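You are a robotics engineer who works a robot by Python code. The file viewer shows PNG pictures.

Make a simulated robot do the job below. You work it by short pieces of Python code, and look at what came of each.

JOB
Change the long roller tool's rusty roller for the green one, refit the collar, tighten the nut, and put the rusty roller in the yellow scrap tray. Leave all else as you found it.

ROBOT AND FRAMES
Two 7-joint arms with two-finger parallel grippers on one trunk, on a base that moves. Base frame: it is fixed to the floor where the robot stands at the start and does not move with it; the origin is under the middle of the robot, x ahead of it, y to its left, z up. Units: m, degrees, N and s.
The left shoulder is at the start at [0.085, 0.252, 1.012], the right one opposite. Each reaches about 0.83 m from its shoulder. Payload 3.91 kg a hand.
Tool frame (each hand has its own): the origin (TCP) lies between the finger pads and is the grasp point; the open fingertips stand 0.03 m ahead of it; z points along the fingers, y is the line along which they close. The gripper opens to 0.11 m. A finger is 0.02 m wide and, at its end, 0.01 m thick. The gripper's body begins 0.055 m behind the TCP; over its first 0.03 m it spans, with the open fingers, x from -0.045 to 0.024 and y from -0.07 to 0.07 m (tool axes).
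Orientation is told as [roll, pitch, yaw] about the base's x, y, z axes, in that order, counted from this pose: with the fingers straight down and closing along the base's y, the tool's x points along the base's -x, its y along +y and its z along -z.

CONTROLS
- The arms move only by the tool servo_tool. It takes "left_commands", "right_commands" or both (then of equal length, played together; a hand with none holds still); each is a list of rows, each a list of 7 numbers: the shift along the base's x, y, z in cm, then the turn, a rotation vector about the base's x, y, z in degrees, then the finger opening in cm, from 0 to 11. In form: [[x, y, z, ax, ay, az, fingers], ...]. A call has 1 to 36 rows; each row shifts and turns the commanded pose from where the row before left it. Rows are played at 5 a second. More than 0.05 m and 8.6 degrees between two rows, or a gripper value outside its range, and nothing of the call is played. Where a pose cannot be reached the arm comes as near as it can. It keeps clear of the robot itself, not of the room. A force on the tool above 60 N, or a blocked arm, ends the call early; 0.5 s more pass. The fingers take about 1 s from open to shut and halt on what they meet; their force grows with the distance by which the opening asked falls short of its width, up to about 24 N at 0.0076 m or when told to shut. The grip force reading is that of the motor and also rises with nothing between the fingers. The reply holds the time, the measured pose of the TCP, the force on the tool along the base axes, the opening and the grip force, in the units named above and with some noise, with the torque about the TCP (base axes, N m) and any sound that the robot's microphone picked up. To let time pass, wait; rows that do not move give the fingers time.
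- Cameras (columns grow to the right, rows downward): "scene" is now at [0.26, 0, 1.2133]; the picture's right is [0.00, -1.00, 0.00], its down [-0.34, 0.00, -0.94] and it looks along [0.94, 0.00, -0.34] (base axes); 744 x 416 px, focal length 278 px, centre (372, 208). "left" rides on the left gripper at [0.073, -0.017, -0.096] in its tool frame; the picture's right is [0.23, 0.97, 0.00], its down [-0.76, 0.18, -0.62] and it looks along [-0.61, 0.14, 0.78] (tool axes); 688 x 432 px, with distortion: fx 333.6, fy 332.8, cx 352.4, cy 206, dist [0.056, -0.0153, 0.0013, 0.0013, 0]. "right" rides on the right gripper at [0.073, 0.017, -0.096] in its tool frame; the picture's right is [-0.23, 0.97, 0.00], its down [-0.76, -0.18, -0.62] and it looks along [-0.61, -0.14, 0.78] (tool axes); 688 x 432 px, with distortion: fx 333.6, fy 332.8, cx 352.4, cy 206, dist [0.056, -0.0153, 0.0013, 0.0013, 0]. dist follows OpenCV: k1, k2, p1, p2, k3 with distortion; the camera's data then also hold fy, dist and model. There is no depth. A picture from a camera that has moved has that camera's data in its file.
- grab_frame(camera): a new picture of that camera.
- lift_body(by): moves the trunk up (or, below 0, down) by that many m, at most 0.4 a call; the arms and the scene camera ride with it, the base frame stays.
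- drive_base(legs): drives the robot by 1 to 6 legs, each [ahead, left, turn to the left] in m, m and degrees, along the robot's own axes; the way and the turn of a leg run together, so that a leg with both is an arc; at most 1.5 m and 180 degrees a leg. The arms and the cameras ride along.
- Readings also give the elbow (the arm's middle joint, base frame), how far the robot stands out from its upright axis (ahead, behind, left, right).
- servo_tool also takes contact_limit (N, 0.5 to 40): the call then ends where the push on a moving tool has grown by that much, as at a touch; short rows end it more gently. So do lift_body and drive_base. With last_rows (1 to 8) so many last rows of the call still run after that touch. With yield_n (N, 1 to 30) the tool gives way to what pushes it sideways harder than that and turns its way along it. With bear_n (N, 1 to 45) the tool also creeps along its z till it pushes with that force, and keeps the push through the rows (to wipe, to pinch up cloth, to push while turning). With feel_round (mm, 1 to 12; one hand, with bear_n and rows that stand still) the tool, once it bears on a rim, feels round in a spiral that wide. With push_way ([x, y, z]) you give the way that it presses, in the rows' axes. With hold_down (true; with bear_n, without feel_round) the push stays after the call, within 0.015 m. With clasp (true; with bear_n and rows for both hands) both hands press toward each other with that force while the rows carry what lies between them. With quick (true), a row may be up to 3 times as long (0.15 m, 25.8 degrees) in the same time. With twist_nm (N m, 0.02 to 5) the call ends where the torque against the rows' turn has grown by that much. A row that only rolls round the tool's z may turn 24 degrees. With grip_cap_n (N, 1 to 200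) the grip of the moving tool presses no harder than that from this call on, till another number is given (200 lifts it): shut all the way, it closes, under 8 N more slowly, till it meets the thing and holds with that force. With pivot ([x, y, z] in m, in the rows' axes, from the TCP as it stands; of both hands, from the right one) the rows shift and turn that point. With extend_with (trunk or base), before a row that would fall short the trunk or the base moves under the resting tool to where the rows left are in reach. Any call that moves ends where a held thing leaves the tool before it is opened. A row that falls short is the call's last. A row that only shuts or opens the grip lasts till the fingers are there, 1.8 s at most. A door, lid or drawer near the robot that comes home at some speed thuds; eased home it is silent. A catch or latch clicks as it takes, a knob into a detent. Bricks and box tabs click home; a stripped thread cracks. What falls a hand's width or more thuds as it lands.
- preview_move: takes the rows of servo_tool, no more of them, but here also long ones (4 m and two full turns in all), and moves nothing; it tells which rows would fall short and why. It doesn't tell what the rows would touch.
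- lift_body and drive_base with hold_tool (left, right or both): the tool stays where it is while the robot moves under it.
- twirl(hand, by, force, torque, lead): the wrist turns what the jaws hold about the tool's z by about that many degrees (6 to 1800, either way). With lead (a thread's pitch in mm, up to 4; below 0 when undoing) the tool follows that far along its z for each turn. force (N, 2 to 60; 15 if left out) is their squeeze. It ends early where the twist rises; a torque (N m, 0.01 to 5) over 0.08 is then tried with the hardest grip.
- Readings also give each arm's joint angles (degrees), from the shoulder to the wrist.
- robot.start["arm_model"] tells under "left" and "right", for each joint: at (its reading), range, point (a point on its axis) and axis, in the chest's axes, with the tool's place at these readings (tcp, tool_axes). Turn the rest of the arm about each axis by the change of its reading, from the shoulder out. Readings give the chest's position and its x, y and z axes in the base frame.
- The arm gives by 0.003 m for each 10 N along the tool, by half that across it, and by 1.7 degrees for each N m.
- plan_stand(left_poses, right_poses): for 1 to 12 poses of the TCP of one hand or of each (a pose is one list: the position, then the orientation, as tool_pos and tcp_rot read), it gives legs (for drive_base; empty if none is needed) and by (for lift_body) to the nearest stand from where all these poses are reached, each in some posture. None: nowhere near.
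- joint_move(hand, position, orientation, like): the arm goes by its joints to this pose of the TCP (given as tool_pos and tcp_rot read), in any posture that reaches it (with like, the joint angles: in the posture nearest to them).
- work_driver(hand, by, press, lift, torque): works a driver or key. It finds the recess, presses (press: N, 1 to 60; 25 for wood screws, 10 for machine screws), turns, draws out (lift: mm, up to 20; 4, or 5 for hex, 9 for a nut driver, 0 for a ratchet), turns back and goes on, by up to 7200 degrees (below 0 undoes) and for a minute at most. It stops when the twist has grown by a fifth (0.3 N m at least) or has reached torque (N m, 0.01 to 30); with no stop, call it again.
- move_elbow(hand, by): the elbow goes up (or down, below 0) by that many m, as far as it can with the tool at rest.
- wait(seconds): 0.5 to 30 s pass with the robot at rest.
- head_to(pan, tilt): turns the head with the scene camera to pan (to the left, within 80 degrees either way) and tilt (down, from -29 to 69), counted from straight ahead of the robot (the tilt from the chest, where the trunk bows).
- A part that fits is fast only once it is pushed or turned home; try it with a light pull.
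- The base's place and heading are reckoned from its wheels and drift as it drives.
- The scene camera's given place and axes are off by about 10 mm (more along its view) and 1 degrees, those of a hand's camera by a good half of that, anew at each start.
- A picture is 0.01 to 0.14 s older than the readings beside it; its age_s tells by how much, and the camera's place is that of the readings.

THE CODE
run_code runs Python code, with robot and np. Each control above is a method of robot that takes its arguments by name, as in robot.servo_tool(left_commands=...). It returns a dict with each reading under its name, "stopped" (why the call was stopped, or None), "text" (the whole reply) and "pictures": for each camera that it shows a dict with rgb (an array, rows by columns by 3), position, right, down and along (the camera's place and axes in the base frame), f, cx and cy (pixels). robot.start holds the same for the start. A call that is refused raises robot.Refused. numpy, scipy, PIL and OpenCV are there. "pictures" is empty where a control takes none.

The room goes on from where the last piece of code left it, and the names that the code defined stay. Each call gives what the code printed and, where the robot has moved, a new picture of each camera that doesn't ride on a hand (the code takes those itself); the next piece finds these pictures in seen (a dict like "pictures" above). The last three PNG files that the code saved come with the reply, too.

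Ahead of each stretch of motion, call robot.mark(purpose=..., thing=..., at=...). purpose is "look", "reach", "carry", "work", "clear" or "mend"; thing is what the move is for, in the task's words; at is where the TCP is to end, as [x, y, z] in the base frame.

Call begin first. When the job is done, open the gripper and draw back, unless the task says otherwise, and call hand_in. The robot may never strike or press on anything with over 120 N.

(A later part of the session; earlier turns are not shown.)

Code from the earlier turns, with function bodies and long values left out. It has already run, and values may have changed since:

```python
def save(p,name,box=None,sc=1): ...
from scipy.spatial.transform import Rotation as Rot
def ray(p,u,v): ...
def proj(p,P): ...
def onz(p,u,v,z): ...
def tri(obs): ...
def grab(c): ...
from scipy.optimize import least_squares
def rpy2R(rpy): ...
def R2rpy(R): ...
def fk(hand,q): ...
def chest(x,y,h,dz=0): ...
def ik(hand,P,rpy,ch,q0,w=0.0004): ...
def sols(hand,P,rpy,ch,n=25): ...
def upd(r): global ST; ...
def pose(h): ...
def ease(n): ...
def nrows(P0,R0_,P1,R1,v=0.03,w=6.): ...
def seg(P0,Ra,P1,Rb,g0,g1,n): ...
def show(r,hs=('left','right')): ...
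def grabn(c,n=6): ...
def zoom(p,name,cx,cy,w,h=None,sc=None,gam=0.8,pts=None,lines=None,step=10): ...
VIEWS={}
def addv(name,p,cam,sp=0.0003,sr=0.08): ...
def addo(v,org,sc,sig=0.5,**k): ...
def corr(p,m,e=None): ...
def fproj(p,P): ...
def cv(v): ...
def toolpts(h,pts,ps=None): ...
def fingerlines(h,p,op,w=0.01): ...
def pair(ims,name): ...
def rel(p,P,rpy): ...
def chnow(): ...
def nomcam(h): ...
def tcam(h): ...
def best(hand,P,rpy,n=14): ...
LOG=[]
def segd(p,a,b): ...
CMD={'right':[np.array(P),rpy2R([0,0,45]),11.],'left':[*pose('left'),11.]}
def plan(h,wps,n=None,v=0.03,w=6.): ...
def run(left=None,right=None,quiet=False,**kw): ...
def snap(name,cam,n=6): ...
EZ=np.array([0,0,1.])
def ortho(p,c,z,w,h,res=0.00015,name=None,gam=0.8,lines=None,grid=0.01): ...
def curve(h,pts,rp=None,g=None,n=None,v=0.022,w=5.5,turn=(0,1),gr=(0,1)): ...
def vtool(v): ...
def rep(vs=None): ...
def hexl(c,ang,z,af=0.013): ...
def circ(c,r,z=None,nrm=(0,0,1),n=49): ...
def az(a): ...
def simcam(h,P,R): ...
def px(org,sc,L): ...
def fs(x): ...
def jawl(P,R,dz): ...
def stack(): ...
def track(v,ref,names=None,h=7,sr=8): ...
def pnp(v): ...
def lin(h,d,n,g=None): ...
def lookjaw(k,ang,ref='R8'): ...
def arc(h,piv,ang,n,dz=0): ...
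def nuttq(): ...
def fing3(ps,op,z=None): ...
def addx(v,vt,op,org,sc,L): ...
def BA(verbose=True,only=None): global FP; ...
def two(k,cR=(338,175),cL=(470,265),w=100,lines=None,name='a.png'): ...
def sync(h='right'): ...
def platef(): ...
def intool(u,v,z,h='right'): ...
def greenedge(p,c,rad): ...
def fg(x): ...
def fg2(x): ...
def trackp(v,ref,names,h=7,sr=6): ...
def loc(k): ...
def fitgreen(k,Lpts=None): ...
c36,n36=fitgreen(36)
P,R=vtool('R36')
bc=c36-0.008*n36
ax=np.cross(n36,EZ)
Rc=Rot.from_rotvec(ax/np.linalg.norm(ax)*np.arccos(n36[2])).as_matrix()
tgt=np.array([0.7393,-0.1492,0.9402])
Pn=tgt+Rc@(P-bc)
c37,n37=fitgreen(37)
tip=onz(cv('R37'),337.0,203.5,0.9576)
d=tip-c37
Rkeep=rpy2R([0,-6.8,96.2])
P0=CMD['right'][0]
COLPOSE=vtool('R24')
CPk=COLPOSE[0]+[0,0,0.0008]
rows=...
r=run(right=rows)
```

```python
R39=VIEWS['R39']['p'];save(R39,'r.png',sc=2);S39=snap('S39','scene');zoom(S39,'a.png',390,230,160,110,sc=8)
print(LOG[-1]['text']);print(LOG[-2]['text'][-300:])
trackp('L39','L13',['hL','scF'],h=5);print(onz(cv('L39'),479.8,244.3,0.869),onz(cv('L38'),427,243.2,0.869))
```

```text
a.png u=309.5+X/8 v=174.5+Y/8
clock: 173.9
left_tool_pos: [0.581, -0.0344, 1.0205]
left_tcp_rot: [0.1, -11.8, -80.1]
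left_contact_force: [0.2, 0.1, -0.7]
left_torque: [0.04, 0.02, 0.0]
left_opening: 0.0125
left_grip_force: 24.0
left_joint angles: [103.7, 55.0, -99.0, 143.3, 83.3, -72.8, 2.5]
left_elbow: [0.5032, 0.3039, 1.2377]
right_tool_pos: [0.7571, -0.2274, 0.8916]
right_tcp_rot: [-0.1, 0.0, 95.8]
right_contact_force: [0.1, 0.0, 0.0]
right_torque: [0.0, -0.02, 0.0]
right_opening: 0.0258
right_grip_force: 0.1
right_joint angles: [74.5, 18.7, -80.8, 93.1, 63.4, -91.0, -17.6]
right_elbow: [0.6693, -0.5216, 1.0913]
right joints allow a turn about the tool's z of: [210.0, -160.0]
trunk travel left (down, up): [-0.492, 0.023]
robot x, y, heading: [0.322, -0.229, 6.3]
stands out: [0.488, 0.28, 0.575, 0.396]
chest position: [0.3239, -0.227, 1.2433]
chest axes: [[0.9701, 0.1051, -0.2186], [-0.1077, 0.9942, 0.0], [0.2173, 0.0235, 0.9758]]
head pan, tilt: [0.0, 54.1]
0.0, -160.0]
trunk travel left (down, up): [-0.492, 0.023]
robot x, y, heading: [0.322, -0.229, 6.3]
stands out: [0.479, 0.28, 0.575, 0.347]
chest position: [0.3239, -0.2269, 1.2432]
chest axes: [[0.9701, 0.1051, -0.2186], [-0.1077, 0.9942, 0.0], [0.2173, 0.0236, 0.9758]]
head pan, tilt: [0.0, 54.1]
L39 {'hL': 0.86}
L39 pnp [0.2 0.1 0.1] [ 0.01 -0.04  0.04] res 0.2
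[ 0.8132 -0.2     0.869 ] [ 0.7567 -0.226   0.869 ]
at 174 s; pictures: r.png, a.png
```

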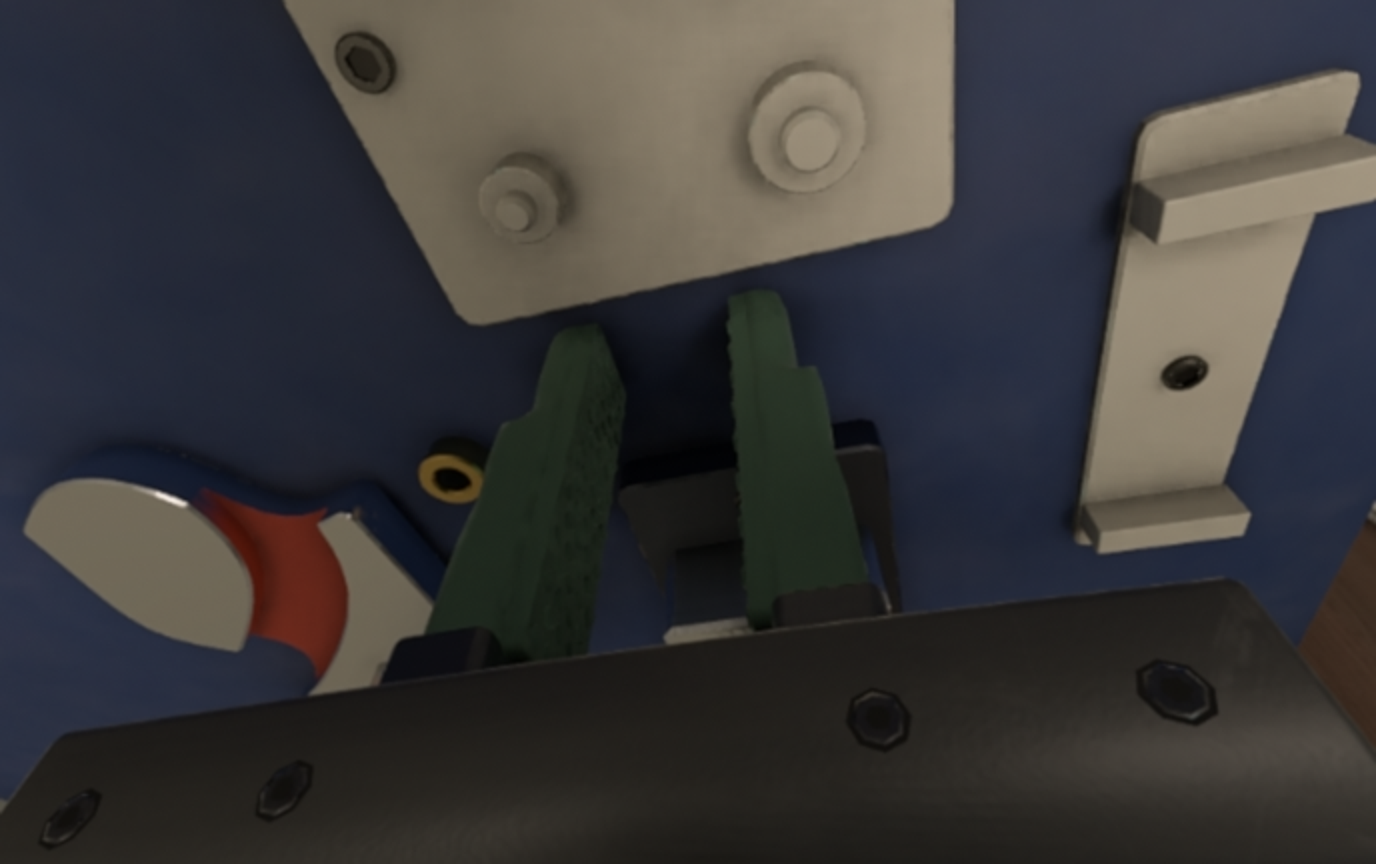

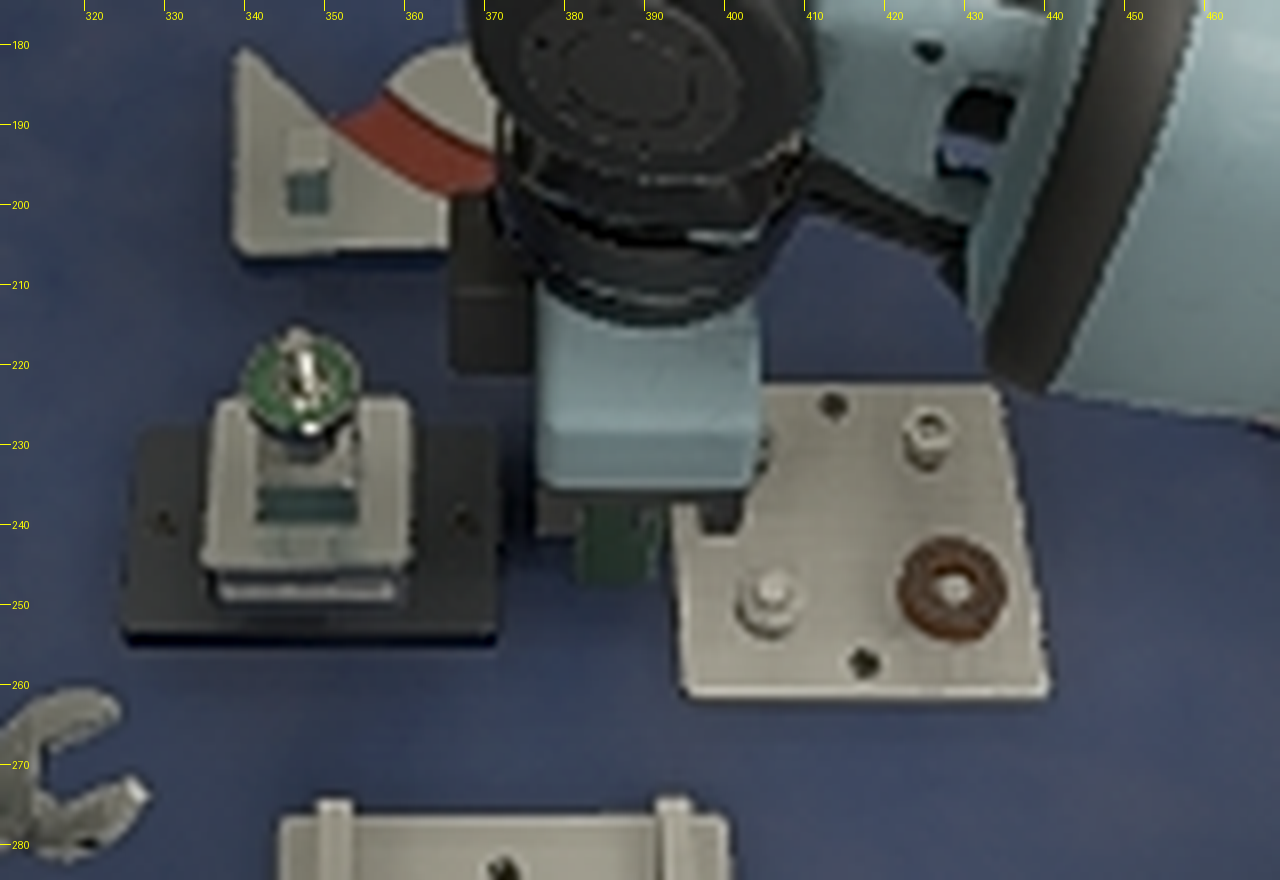

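```python
addo('R39',(-.5,-.5),2,sig=0.6,scF=(365,63),pegNL=(812,141),pegFL=(513,215),scW=(1186,372),bRF=(1166,205),bRF2=(1158,246),bLF2=(1101,531),bLF=(1098,554),bLN2=(1250,513),bLN=(1245,534))
pnp('R39');rep(['R39'])
CN,e=tri([(cv('R39'),451/2-.5,478/2-.5),(cv('L39'),479.8,244.3)]);print(CN,e,onz(cv('R39'),451/2-.5,478/2-.5,0.8685))
CN=onz(cv('R39'),451/2-.5,478/2-.5,0.8685)
def foot(c,yaw,op): return [[c+az(yaw)*a+az(yaw+90)*s_*b for a,b in ((.01,op/2),(.01,op/2+.012),(-.01,op/2+.012),(-.01,op/2),(.01,op/2))] for s_ in (1,-1)]
pair([ortho(cv(v),CN,0.8695,0.09,0.09,0.000125,None,0.6,lines=foot(CN,96,0.023)+foot(CN,50,0.023)+[circ(CN,0.008)]) for v in ('R39','R13')],'a.png')
```

```text
R39 pnp [ 0.6 -0.3  1.1] [ 0.1  -0.04  0.07] res 2.9
R39 [ 0.7568 -0.228   0.892 ] [-0.13  0.13 95.76] ('read', [0.3, 0.6, -0.4]) ('fk', [-1.6, 0.6, -0.3]) ('cmd', [0.8, 0.3, 0.3])
[ 0.8141 -0.2013  0.8677] [0.0004, 0.0004] [ 0.8132 -0.2023  0.8685]
at 174 s; pictures: a.png
```

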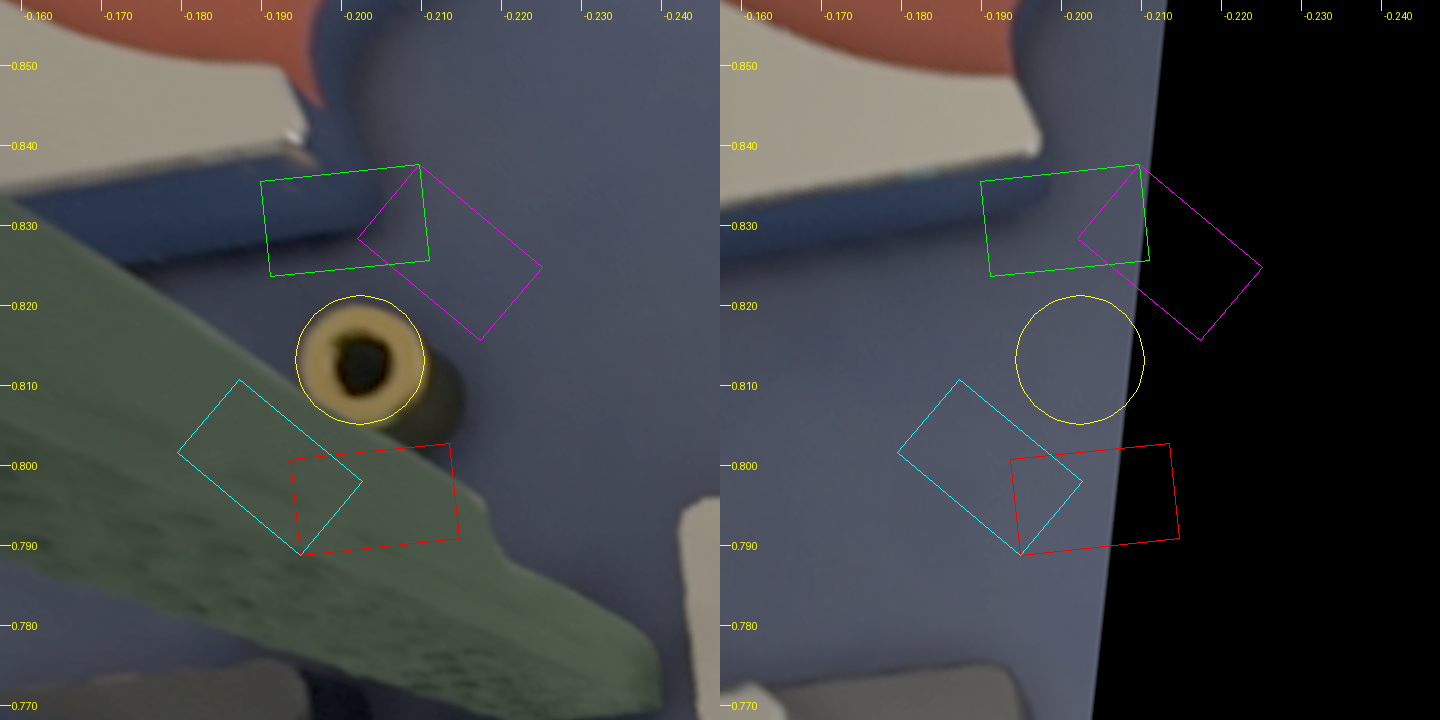

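```python
CMD['right'][0]=vtool('R39')[0].copy();P0=CMD['right'][0]
CPk=np.array([0.8137,-0.2018,0.8918]);H=CPk+[0,0,0.015]
robot.mark(purpose="mend",thing="the collar, which has shifted on the mat",at=CPk.tolist())
rows=curve('right',[P0+[0,0,0.035],CPk+[0,0,0.04],H],[0,0,55],2.4,n=9,turn=(0.1,0.95));print(curve.Q)
r=run(right=rows)
R40=snap('R40','right');L40=snap('L40','left');save(R40,'r.png',sc=2)
zoom(R40,'a.png',338,165,120,100,sc=7,gam=0.6,lines=[fproj(tcam('right'),circ([0,0,0.0235+0.015],0.0075))]);rep(['R40'])
```

```text
[[ 0.7568 -0.228   0.892 ]
 [ 0.7575 -0.2277  0.8982]
 [ 0.7606 -0.2262  0.9063]
 [ 0.7672 -0.2232  0.9139]
 [ 0.7765 -0.2189  0.9194]
 [ 0.7871 -0.2141  0.9222]
 [ 0.7976 -0.2092  0.9221]
 [ 0.8067 -0.205   0.9189]
 [ 0.8124 -0.2024  0.9129]
 [ 0.8137 -0.2018  0.9068]]
t 176.0 stopped: None
right [0.814, -0.2022, 0.9075] [0.0, 0.2, 55.0] F [0.9, 0.1, -0.5] T [-0.01, -0.01, 0.01] open 0.0229 grip 0.1 q [75.8, 10.6, -74.6, 76.6, 62.0, -93.1, 12.8]
  > right joints allow a turn about the tool's z of: [190.0, -190.0]
  cmd [ 0.8137 -0.2018  0.9068] [ 0.  0. 55.] fk [ 0.8127 -0.2015  0.9066] [-0.08  0.26 55.06] chest [ 0.3241 -0.2269  1.243 ]
a.png u=277.5+X/7 v=114.5+Y/7
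R40 [ 0.8141 -0.2024  0.9074] [-0.11  0.27 54.95] ('read', [-0.1, 0.2, 0.1]) ('fk', [-1.4, 1.0, -0.8]) ('cmd', [-0.4, 0.6, -0.6])
at 176 s; pictures: scene, r.png, a.png
```

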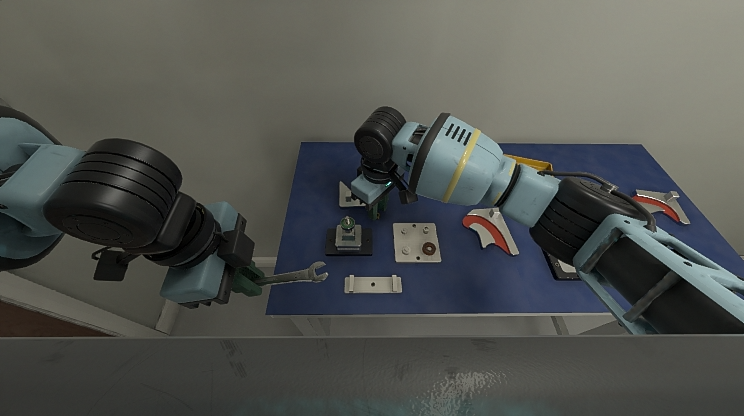

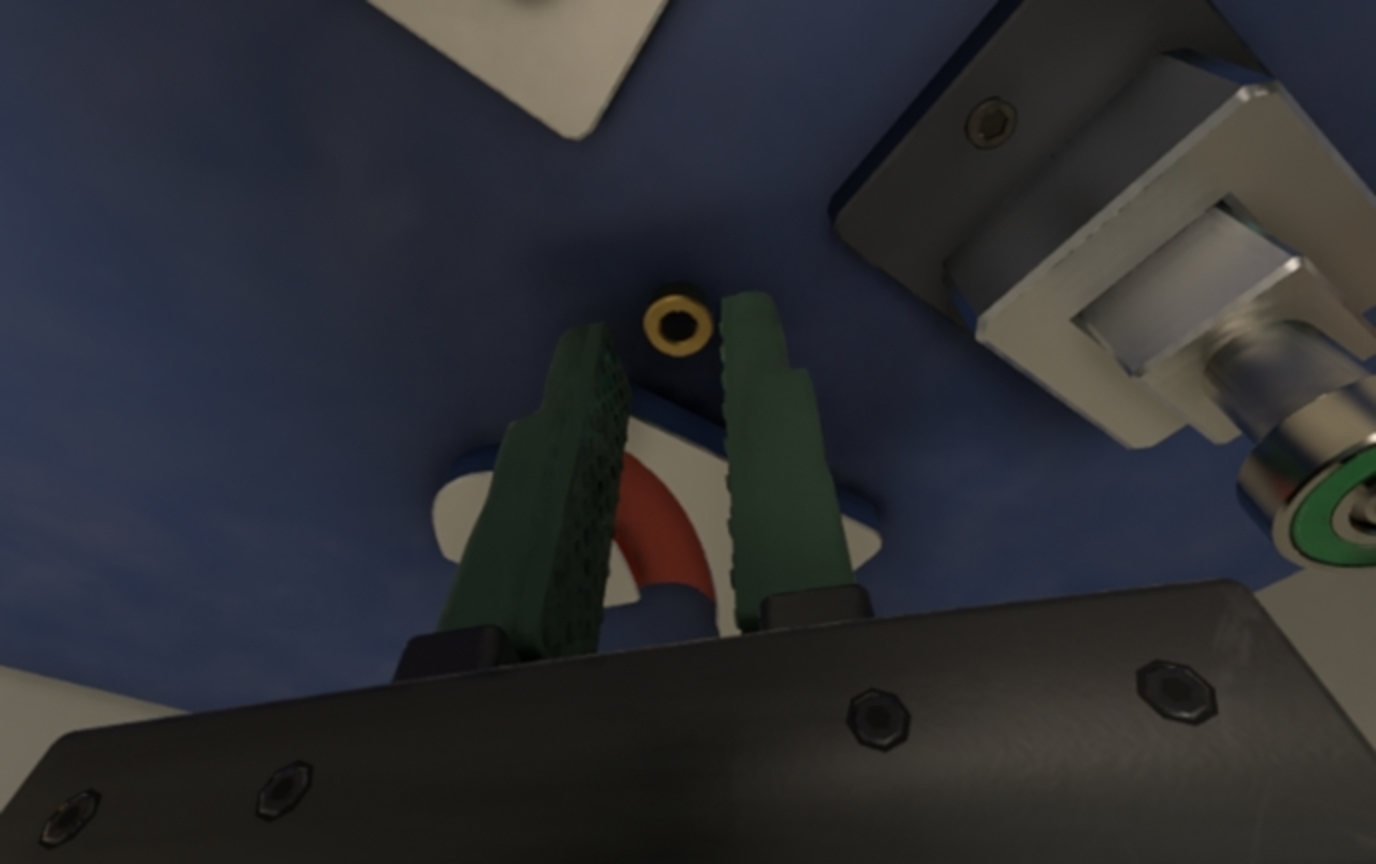

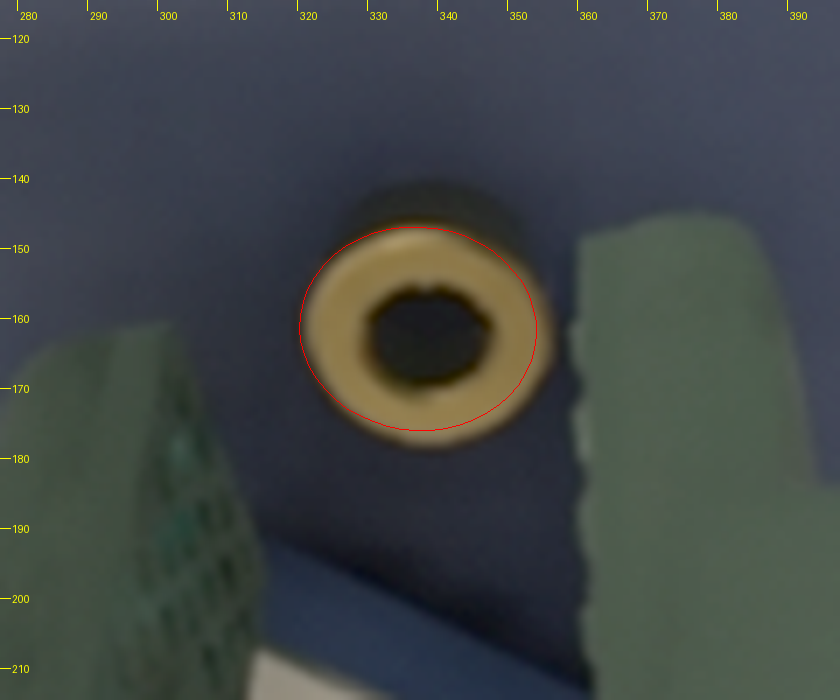

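```python
c=intool(338.6,162.8,0.0387);print(c);d=CMD['right'][1]@[c[0],c[1],0]
robot.mark(purpose="reach",thing="the collar",at=CPk.tolist())
r=run(right=lin('right',d*0.7+[0,0,-0.005],1)+lin('right',[0,0,-0.0099],3),contact_limit=3)
if r['stopped']: sync();CMD['right'][1]=rpy2R([0,0,55])
R41=snap('R41','right');a=zoom(R41,None,338,175,100,100,sc=7,gam=0.6,lines=[fproj(tcam('right'),circ([0,0,0.0235],0.0075))])
def brass(p):
    a=p['rgb'].astype(float);m=((a[...,0]-a[...,2])/(a.sum(2)/3+5)>0.5)&(a[...,0]>a[...,1]);m[:150]=0;m[215:]=0;m[:,:305]=0;m[:,368:]=0;v,u=np.nonzero(m);return len(u),u.mean(),v.mean()
b=brass(R41);print(b)
if b[0]>300 and abs(b[1]-336)<6 and abs(b[2]-181)<5:
    r=run(right=[[0,0,0,0,0,0,1.9],[0,0,0,0,0,0,0.9]])
    R42=snap('R42','right');pair([a,zoom(R42,None,338,175,100,100,sc=7,gam=0.6,lines=[fproj(tcam('right'),circ([0,0,0.0235],0.0075))])],'a.png')
else: a.save('a.png')
```

```text
[-0.0007  0.0004  0.0387]
t 177.2 stopped: None
right [0.8137, -0.201, 0.8917] [-0.1, 0.2, 55.2] F [-0.8, 0.0, 0.1] T [-0.01, 0.0, 0.03] open 0.0229 grip 0.1 q [74.7, 10.1, -75.2, 75.1, 60.9, -91.5, 12.0]
  > right joints allow a turn about the tool's z of: [190.0, -190.0]
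  cmd [ 0.8137 -0.2012  0.8919] [ 0.  0. 55.] fk [ 0.813  -0.2004  0.8919] [-0.2   0.18 55.22] chest [ 0.3241 -0.2269  1.2431]
(877, np.float64(335.6282782212087), np.float64(180.22348916761686))
t 178.1 stopped: None
right [0.8136, -0.201, 0.8914] [-0.1, 0.2, 55.2] F [0.1, -0.1, 0.1] T [0.01, 0.0, 0.0] open 0.0148 grip 17.0 q [74.6, 10.1, -75.2, 75.1, 60.9, -91.4, 12.0]
  > left_mean force: [-0.3, -0.14, -1.04]
  > right_mean force: [0.02, -0.16, 0.42]
  > right joints allow a turn about the tool's z of: [190.0, -190.0]
  cmd [ 0.8137 -0.2012  0.8919] [ 0.  0. 55.] fk [ 0.8126 -0.2001  0.8909] [-0.1   0.15 55.22] chest [ 0.3241 -0.2269  1.243 ]
at 178 s; pictures: scene, a.png
```

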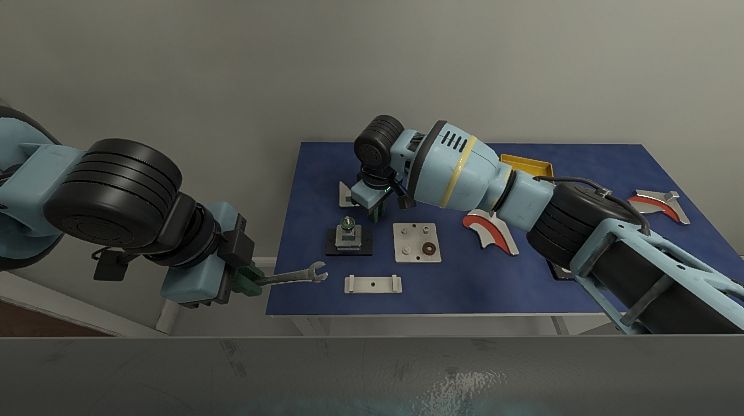

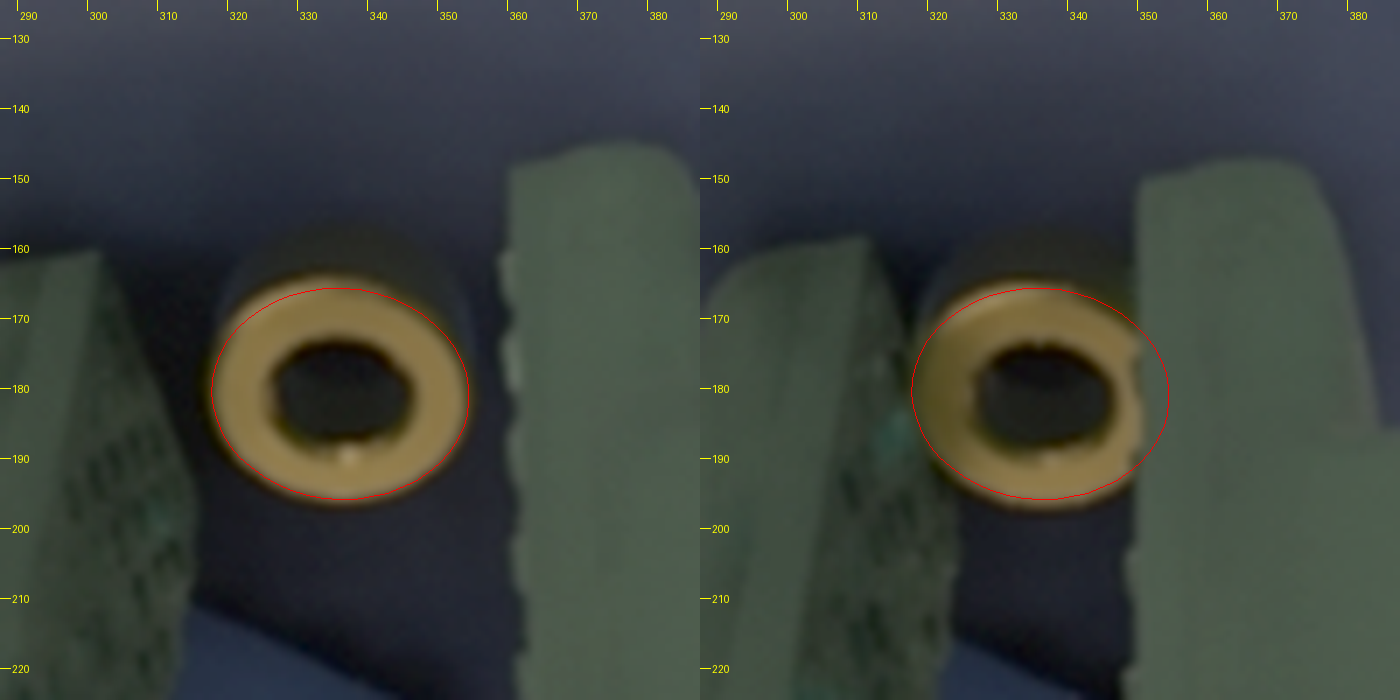

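```python
robot.mark(purpose="carry",thing="the collar, onto the spindle",at=[0.7394,-0.1492,0.9712])
P0=CMD['right'][0];H=np.array([0.7396,-0.1497,0.9917])
rows=curve('right',[P0+[0,0,0.11],P0+[-0.005,0.003,0.14],H+[0,0,0.04],H+[0,0,0.03],H+[0,0,0.005]],[0,0,96],n=12,turn=(0.2,0.85));print(curve.Q[-8:])
r=run(right=rows+lin('right',[0,0,-0.005],2))
two(43,cR=(338,165));loc(43);rep(['R43'])
loc(22);loc(21);rep(['R21','R22'])
```

```text
[[ 0.8084 -0.1976  0.9737]
 [ 0.8019 -0.1931  0.9936]
 [ 0.7906 -0.1853  1.01  ]
 [ 0.7757 -0.175   1.0198]
 [ 0.7601 -0.1641  1.0227]
 [ 0.7466 -0.1546  1.0187]
 [ 0.7401 -0.1501  1.0074]
 [ 0.7396 -0.1497  0.9967]]
t 181.2 stopped: None
right [0.7399, -0.1496, 0.9933] [-0.2, 0.0, 95.6] F [-0.3, 0.6, 0.2] T [0.0, -0.01, 0.01] open 0.0148 grip 16.6 q [85.8, 6.9, -79.5, 90.0, 73.0, -98.1, -9.2]
  > right joints allow a turn about the tool's z of: [190.0, -160.0]
  cmd [ 0.7396 -0.1497  0.9917] [ 0.  0. 96.] fk [ 0.7384 -0.1484  0.9916] [-0.09  0.06 95.73] chest [ 0.324  -0.227   1.2431]
R org (287.5, 114.5) L org (319.5, 214.5) sc 7
R43 {'hR': 0.9, 'bLF2': 0.99, 'bLF': 0.99, 'bLN2': 0.99, 'bLN': 0.99}
R43 pnp [-0.  -0.7  0.1] [-0.08  0.01  0.04] res 1.4
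L43 {'hL': 0.9, 'scF': 0.87}
L43 pnp [0.4 0.  0. ] [ 0.05 -0.04  0.05] res 0.6
R43 [ 0.74   -0.1495  0.9922] [-0.12  0.15 95.7 ] ('read', [-0.1, -0.1, 1.1]) ('fk', [-1.6, 1.1, -0.6]) ('cmd', [-0.4, -0.2, -0.5])
R22 {'hR': 0.86, 'bLF2': 0.99, 'bLF': 0.99, 'bLN2': 0.99, 'bLN': 0.99}
R22 pnp [-0.  -0.3 -0.6] [-0.05 -0.03  0.04] res 1.5
L22 {'hL': 0.91, 'scF': 0.92}
L22 pnp [ 0.4 -0.  -0. ] [ 0.06 -0.03  0.08] res 0.7
R21 {'hR': 0.79, 'bLF2': 0.98, 'bLF': 0.98, 'bLN2': 0.97, 'bLN': 1.0}
R21 pnp [-0.3 -0.7  0.1] [-0.08  0.04  0.02] res 1.5
L21 {'hL': 0.9, 'scF': 0.91}
L21 pnp [ 0.4 -0.   0. ] [ 0.06 -0.03  0.05] res 0.7
R21 [ 0.7387 -0.1489  0.972 ] [-0.11  0.18 95.77] ('read', [-0.3, 0.6, -0.1]) ('fk', [-1.2, 0.9, -0.8]) ('cmd', [-0.3, 2.2, -0.4])
R22 [ 0.7397 -0.1497  0.9942] [-0.19  0.23 95.76] ('read', [0.5, -0.3, -1.3]) ('fk', [-1.0, 0.8, -1.0]) ('cmd', [-1.3, 3.0, -0.6])
at 181 s; pictures: scene, a.png
```

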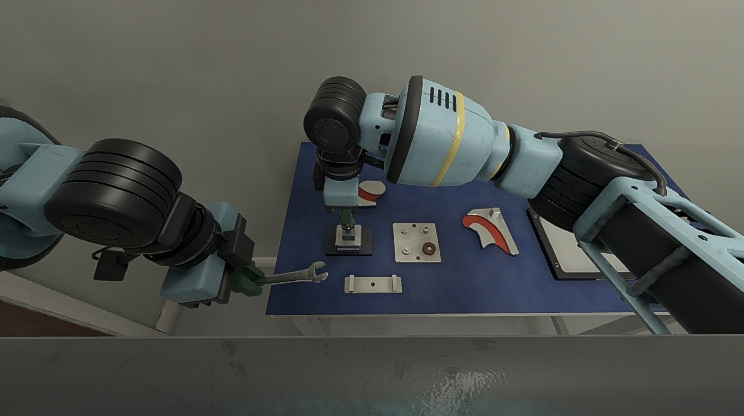

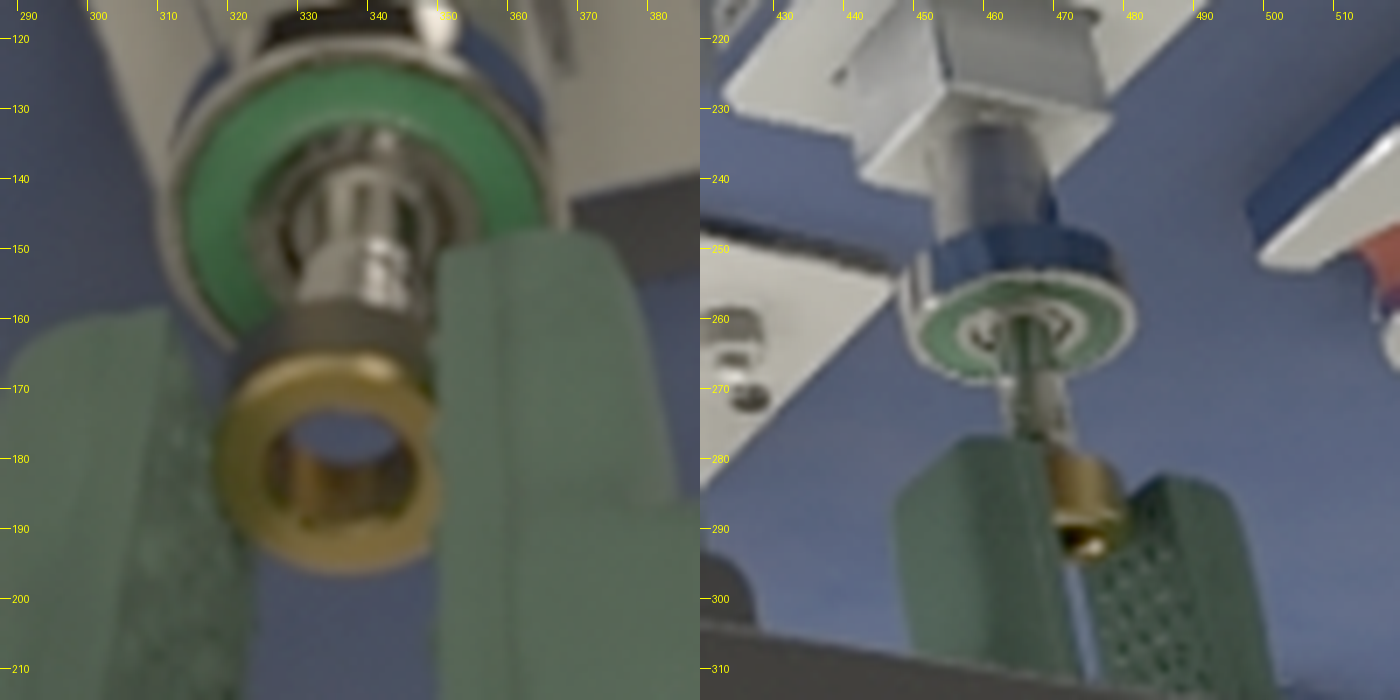

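```python
def ringxy(k,z=0.9398):
    p=cv('R%d'%k);c=fproj(p,[0.7394,-0.1492,z])[0];rad=0.012*p['f']/((np.array([0.7394,-0.1492,z])-p['position'])@p['along'])
    e=greenedge(p,c,rad);e=e[e[:,1]<146];X=np.array([onz(p,*map(float,q),z)[:2] for q in e])
    o=least_squares(lambda c:(np.linalg.norm(X-c,axis=1)-0.01205)*2000,[0.7394,-0.1492],x_scale=0.001,loss='soft_l1',f_scale=0.5);print('ring',o.x,len(e),np.sqrt((o.fun**2).mean()));return o.x
rg=ringxy(43);P,R=vtool('R43');b=P+R@(intool(336.3,180.9,0.0235)+[0,0,0.0073]);print(b)
d=np.r_[(rg+[0.7394,-0.1492])/2-b[:2],0];print(d)
r=run(right=lin('right',d+[0,-0.0002,-0.0015],1)+lin('right',[0,0,-0.0065],6),contact_limit=2.5)
if r['stopped']: sync();CMD['right'][1]=rpy2R([0,0,95.8]);CMD['right'][2]=0.9
two(44,cR=(338,165));loc(44);rep(['R44']);ringxy(44)
```

```text
ring [ 0.7396 -0.1494] 23 0.1826391798401322
[ 0.74   -0.1498  0.9614]
[-0.0005  0.0005  0.    ]
t 182.8 stopped: None
right [0.7402, -0.1482, 0.9843] [-0.2, 0.1, 95.6] F [0.0, -0.3, -0.4] T [-0.01, 0.0, 0.02] open 0.0148 grip 16.3 q [85.2, 7.0, -80.0, 90.0, 72.3, -97.5, -9.3]
  > right joints allow a turn about the tool's z of: [190.0, -160.0]
  cmd [ 0.7391 -0.1494  0.9837] [ 0.  0. 96.] fk [ 0.7378 -0.1487  0.9845] [-0.21  0.09 95.79] chest [ 0.324  -0.2269  1.2431]
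R org (287.5, 114.5) L org (319.5, 214.5) sc 7
R44 {'hR': 0.89, 'bLF2': 0.98, 'bLF': 0.99, 'bLN2': 0.99, 'bLN': 0.99}
R44 pnp [-0.6 -1.   0.3] [-0.1   0.09  0.05] res 1.3
L44 {'hL': 0.88, 'scF': 0.89}
L44 pnp [0.4 0.  0. ] [ 0.05 -0.04  0.05] res 0.6
R44 [ 0.7393 -0.1499  0.9845] [-0.11  0.13 95.73] ('read', [0.9, 1.7, -0.2]) ('fk', [-1.5, 1.2, -0.0]) ('cmd', [-0.2, 0.5, -0.8])
ring [ 0.7396 -0.1497] 18 0.31995252643311645
at 183 s; pictures: scene, a.png
```

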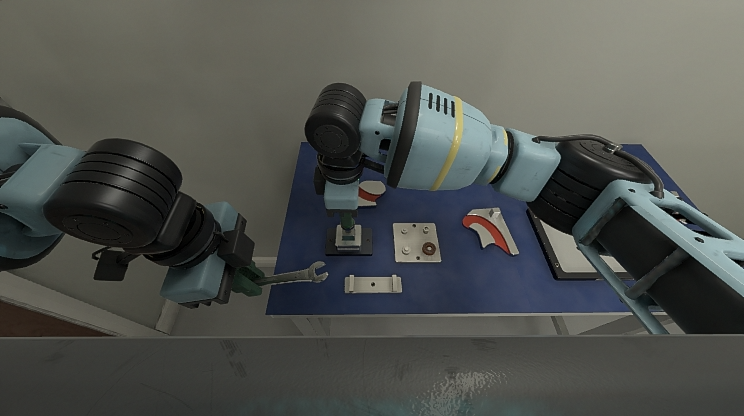

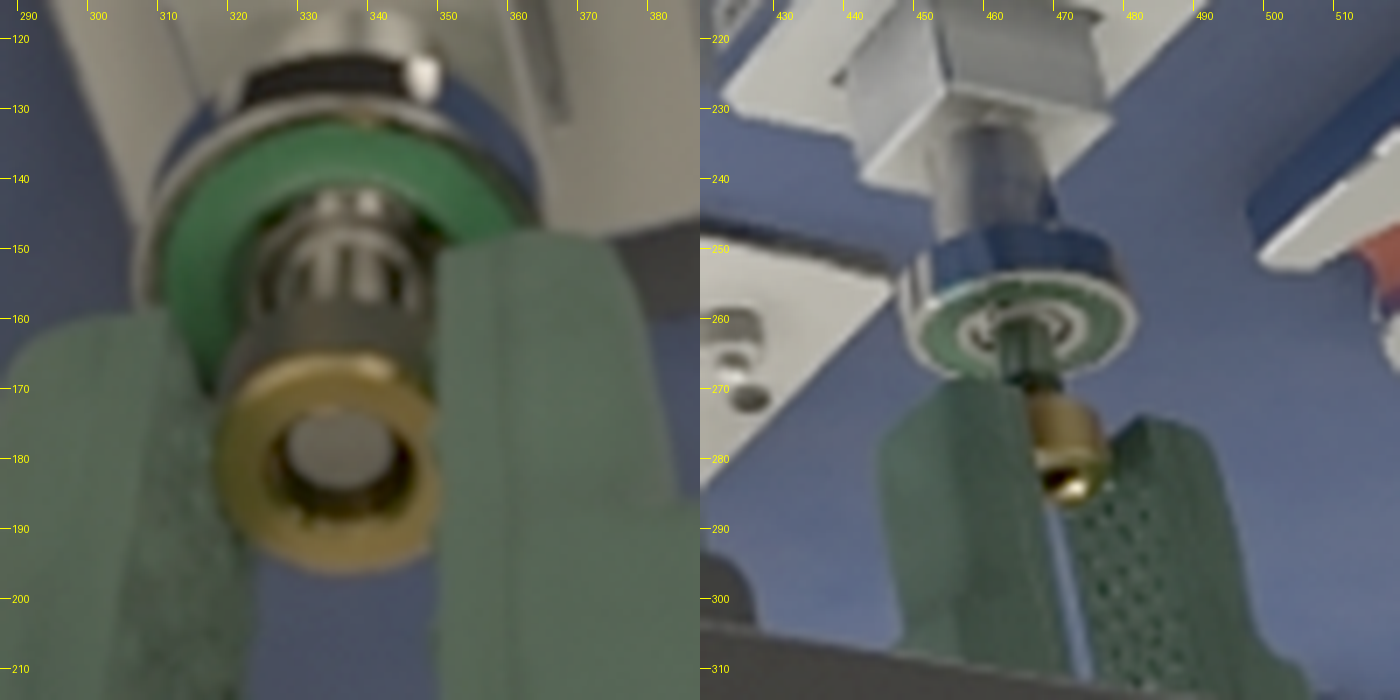

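```python
r=run(right=lin('right',[0,0,-0.010],4)+lin('right',[0,0,-0.0045],4),contact_limit=3)
if r['stopped']: sync();CMD['right'][1]=rpy2R([0,0,95.8]);CMD['right'][2]=0.9
two(45);loc(45);rep(['R45'])
S45=snap('S45','scene');zoom(S45,'b.png',390,230,160,110,sc=6)
```

```text
t 185.1 stopped: stopped in row 8 (right hand): the force on the tool changed by as much as was asked; the commanded pose now lies on the row's line, as far along as the tool got
right [0.7385, -0.1484, 0.9714] [-0.2, 0.1, 95.6] F [0.6, 0.4, 0.2] T [0.02, 0.0, 0.0] open 0.0148 grip 16.6 q [84.0, 7.0, -80.8, 89.5, 71.1, -96.4, -9.6]
  > right joints allow a turn about the tool's z of: [190.0, -160.0]
  > stopped in row 8 (right hand): the force on the tool changed by as much as was asked; the commanded pose now lies on the row's line, as far along as the tool got
  cmd [ 0.7385 -0.1484  0.9714] [-0.2  0.1 95.6] fk [ 0.7374 -0.1487  0.9708] [-0.19  0.11 95.72] chest [ 0.324  -0.227   1.2431]
  now [ 0.7379 -0.1486  0.9711] fk [ 0.7374 -0.1487  0.9708]
R org (287.5, 124.5) L org (319.5, 214.5) sc 7
R45 {'bLF2': 0.98, 'bLF': 0.99, 'bLN2': 0.97, 'bLN': 0.99}
R45 pnp [-0.9 -1.2  0.1] [-0.11  0.11  0.03] res 1.8
L45 {'hL': 0.93, 'scF': 0.88}
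L45 pnp [0.3 0.  0. ] [ 0.05 -0.04  0.05] res 0.5
R45 [ 0.7389 -0.1495  0.9712] [-0.12  0.19 95.66] ('read', [-0.4, 1.1, 0.2]) ('fk', [-1.6, 0.8, -0.5]) ('cmd', [-1.0, 1.0, -0.1])
b.png u=309.5+X/6 v=174.5+Y/6
at 185 s; pictures: scene, a.png, b.png
```

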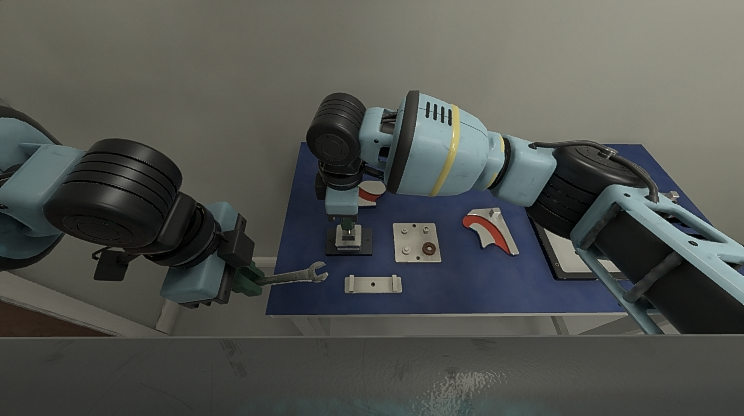

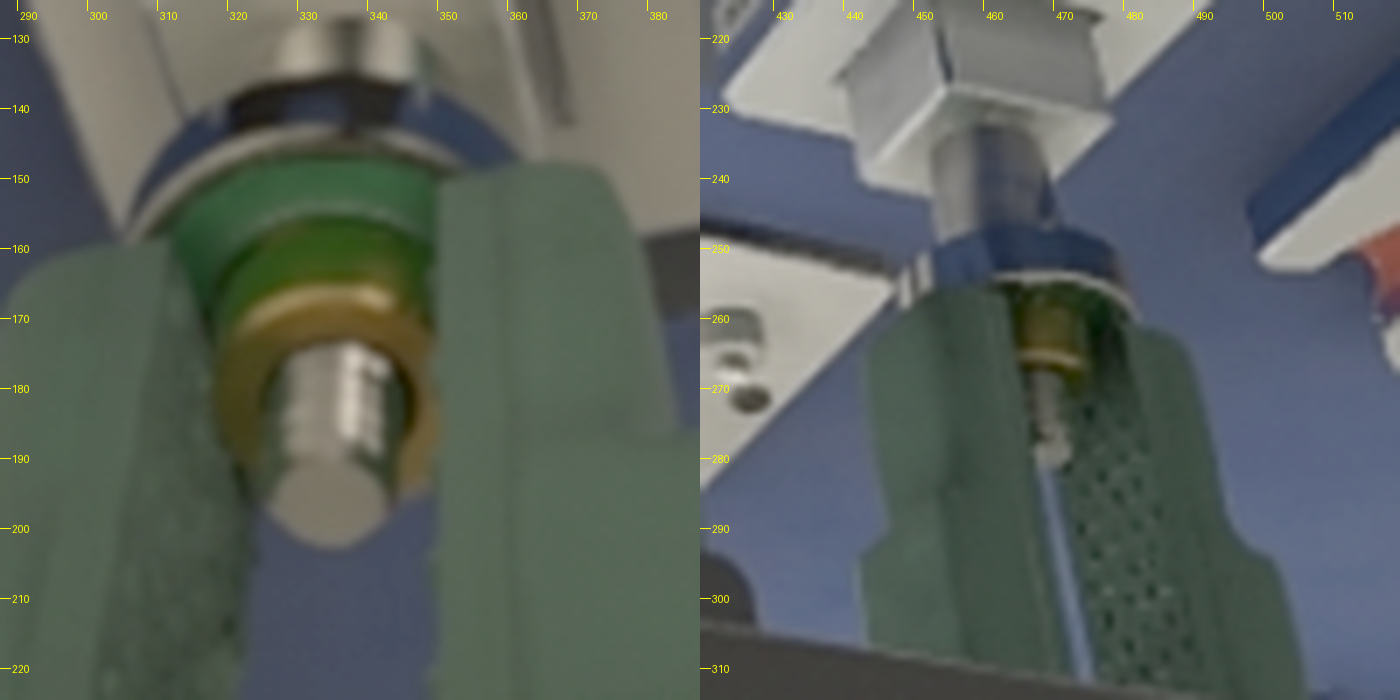

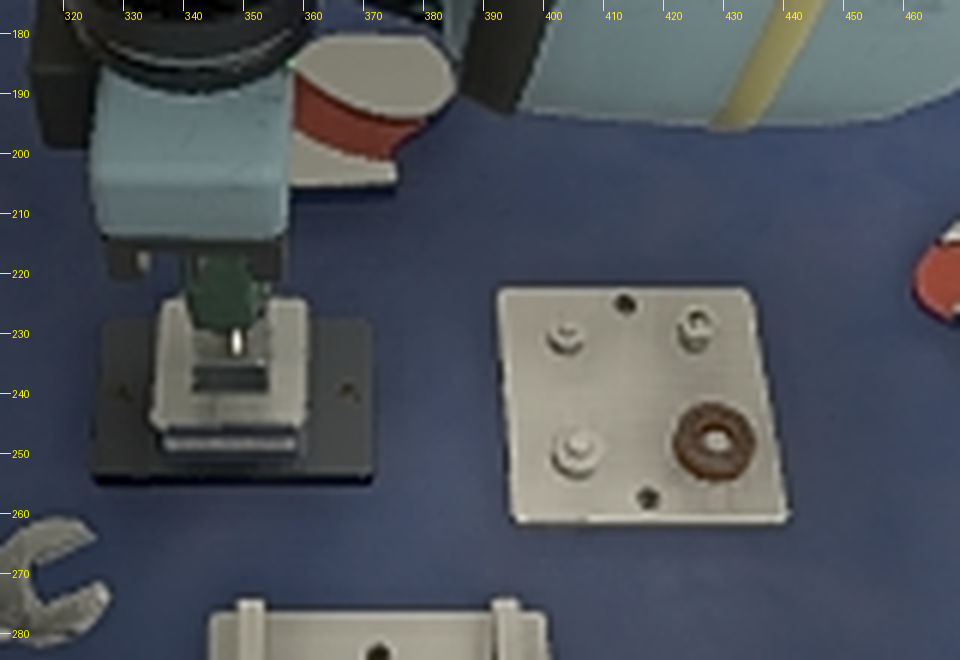

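```python
robot.mark(purpose="clear",thing="the collar",at=(CMD['right'][0]+[0,0,0.03]).tolist())
r=run(right=[[0,0,0.03,0,0,0,2.3]])
CMD['right'][0]=vtool('R45')[0]+[0,0,0.0003];P0=CMD['right'][0]
NP_=vtool('R18')[0]+[0,0,0.0003];H=NP_+[0,0,0.013]
robot.mark(purpose="reach",thing="the nut",at=NP_.tolist())
rows=curve('right',[P0+[0,0,0.045],P0+[0.005,-0.04,0.05],H+[0,0,0.07],H+[0,0,0.04],H],[0,0,96.2],n=12);print(curve.Q[:5])
r=run(right=rows)
R46=snap('R46','right');L46=snap('L46','left');rep(['R46'])
pair([zoom(R46,None,338,165,100,100,sc=7,gam=0.6,lines=[fproj(tcam('right'),hexl([0,0],0,0.0237+0.0133))]),zoom(L46,None,470,260,70,70,sc=10,gam=0.6)],'a.png')
```

```text
t 185.7 stopped: None
right [0.7385, -0.1485, 0.9714] [-0.2, 0.1, 95.6] F [0.0, -0.2, -0.3] T [0.01, -0.01, 0.04] open 0.0227 grip 0.1 q [84.0, 7.0, -80.8, 89.5, 71.1, -96.4, -9.6]
  > right joints allow a turn about the tool's z of: [190.0, -160.0]
  cmd [ 0.7379 -0.1486  0.9714] [ 0.   0.  95.8] fk [ 0.7374 -0.1486  0.9708] [-0.2   0.11 95.72] chest [ 0.324  -0.2269  1.2431]
[[ 0.7389 -0.1495  0.9715]
 [ 0.7392 -0.151   0.9834]
 [ 0.7408 -0.1595  0.9965]
 [ 0.7447 -0.1769  1.0036]
 [ 0.7499 -0.1979  1.0046]]
t 188.5 stopped: None
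right [0.7846, -0.3109, 0.9173] [0.2, 0.0, 96.2] F [-1.1, 0.3, -0.5] T [-0.01, -0.03, 0.01] open 0.0227 grip 0.1 q [77.9, 31.4, -80.0, 98.3, 69.1, -89.8, -24.9]
  > right joints allow a turn about the tool's z of: [210.0, -150.0]
  cmd [ 0.7822 -0.3126  0.9174] [ 0.   0.  96.2] fk [ 0.7831 -0.3111  0.9168] [ 0.24 -0.06 96.18] chest [ 0.3237 -0.227   1.2435]
R46 [ 0.7848 -0.3113  0.9176] [ 0.27  0.01 96.14] ('read', [-0.2, 0.4, -0.3]) ('fk', [-1.6, 0.3, -0.8]) ('cmd', [-2.5, -1.3, -0.2])
at 188 s; pictures: scene, a.png
```

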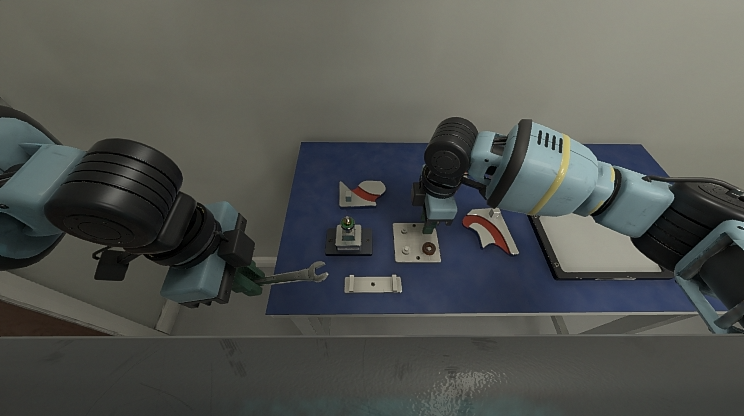

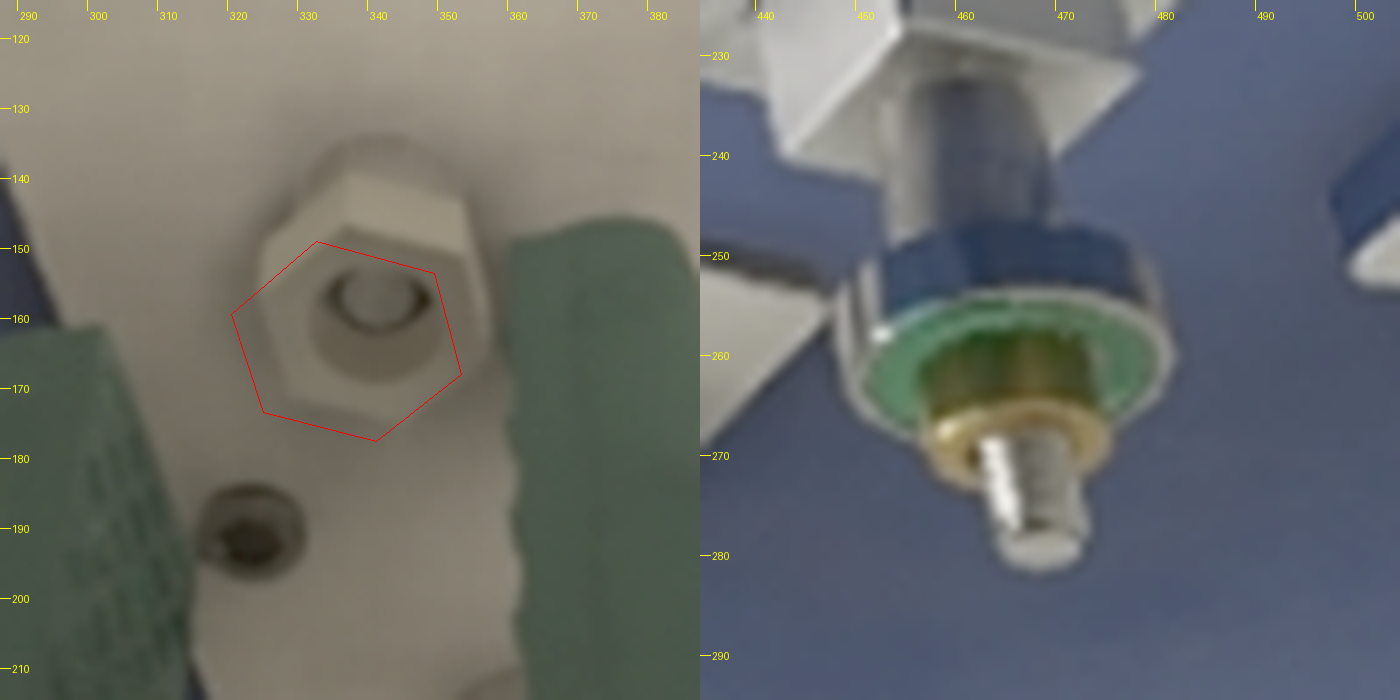

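```python
c=intool(341.0,161.0,0.0369);print(c);d=CMD['right'][1]@[c[0],c[1],0]
r=run(right=lin('right',d+[0,0,-0.006],2)+lin('right',[0,0,-0.0068],2))
R47=snap('R47','right');rep(['R47']);zoom(R47,'a.png',338,175,100,100,sc=7,gam=0.6,lines=[fproj(tcam('right'),hexl([0,0],0,0.024))])
```

```text
[0.001  0.002  0.0369]
t 189.7 stopped: None
right [0.7819, -0.3134, 0.9037] [0.2, 0.0, 96.2] F [0.4, 0.3, 0.2] T [-0.01, 0.0, 0.05] open 0.0227 grip 0.1 q [76.7, 31.6, -80.6, 98.2, 67.9, -88.7, -25.0]
  > right joints allow a turn about the tool's z of: [210.0, -150.0]
  cmd [ 0.7803 -0.3139  0.9046] [ 0.   0.  96.2] fk [ 0.7802 -0.3131  0.9042] [ 0.21  0.04 96.24] chest [ 0.3237 -0.227   1.2435]
R47 [ 0.7825 -0.3125  0.9055] [ 0.23 -0.02 96.1 ] ('read', [-0.6, -0.9, -1.8]) ('fk', [-2.3, -0.6, -1.2]) ('cmd', [-2.2, -1.4, -0.8])
a.png u=287.5+X/7 v=124.5+Y/7
at 190 s; pictures: scene, a.png
```

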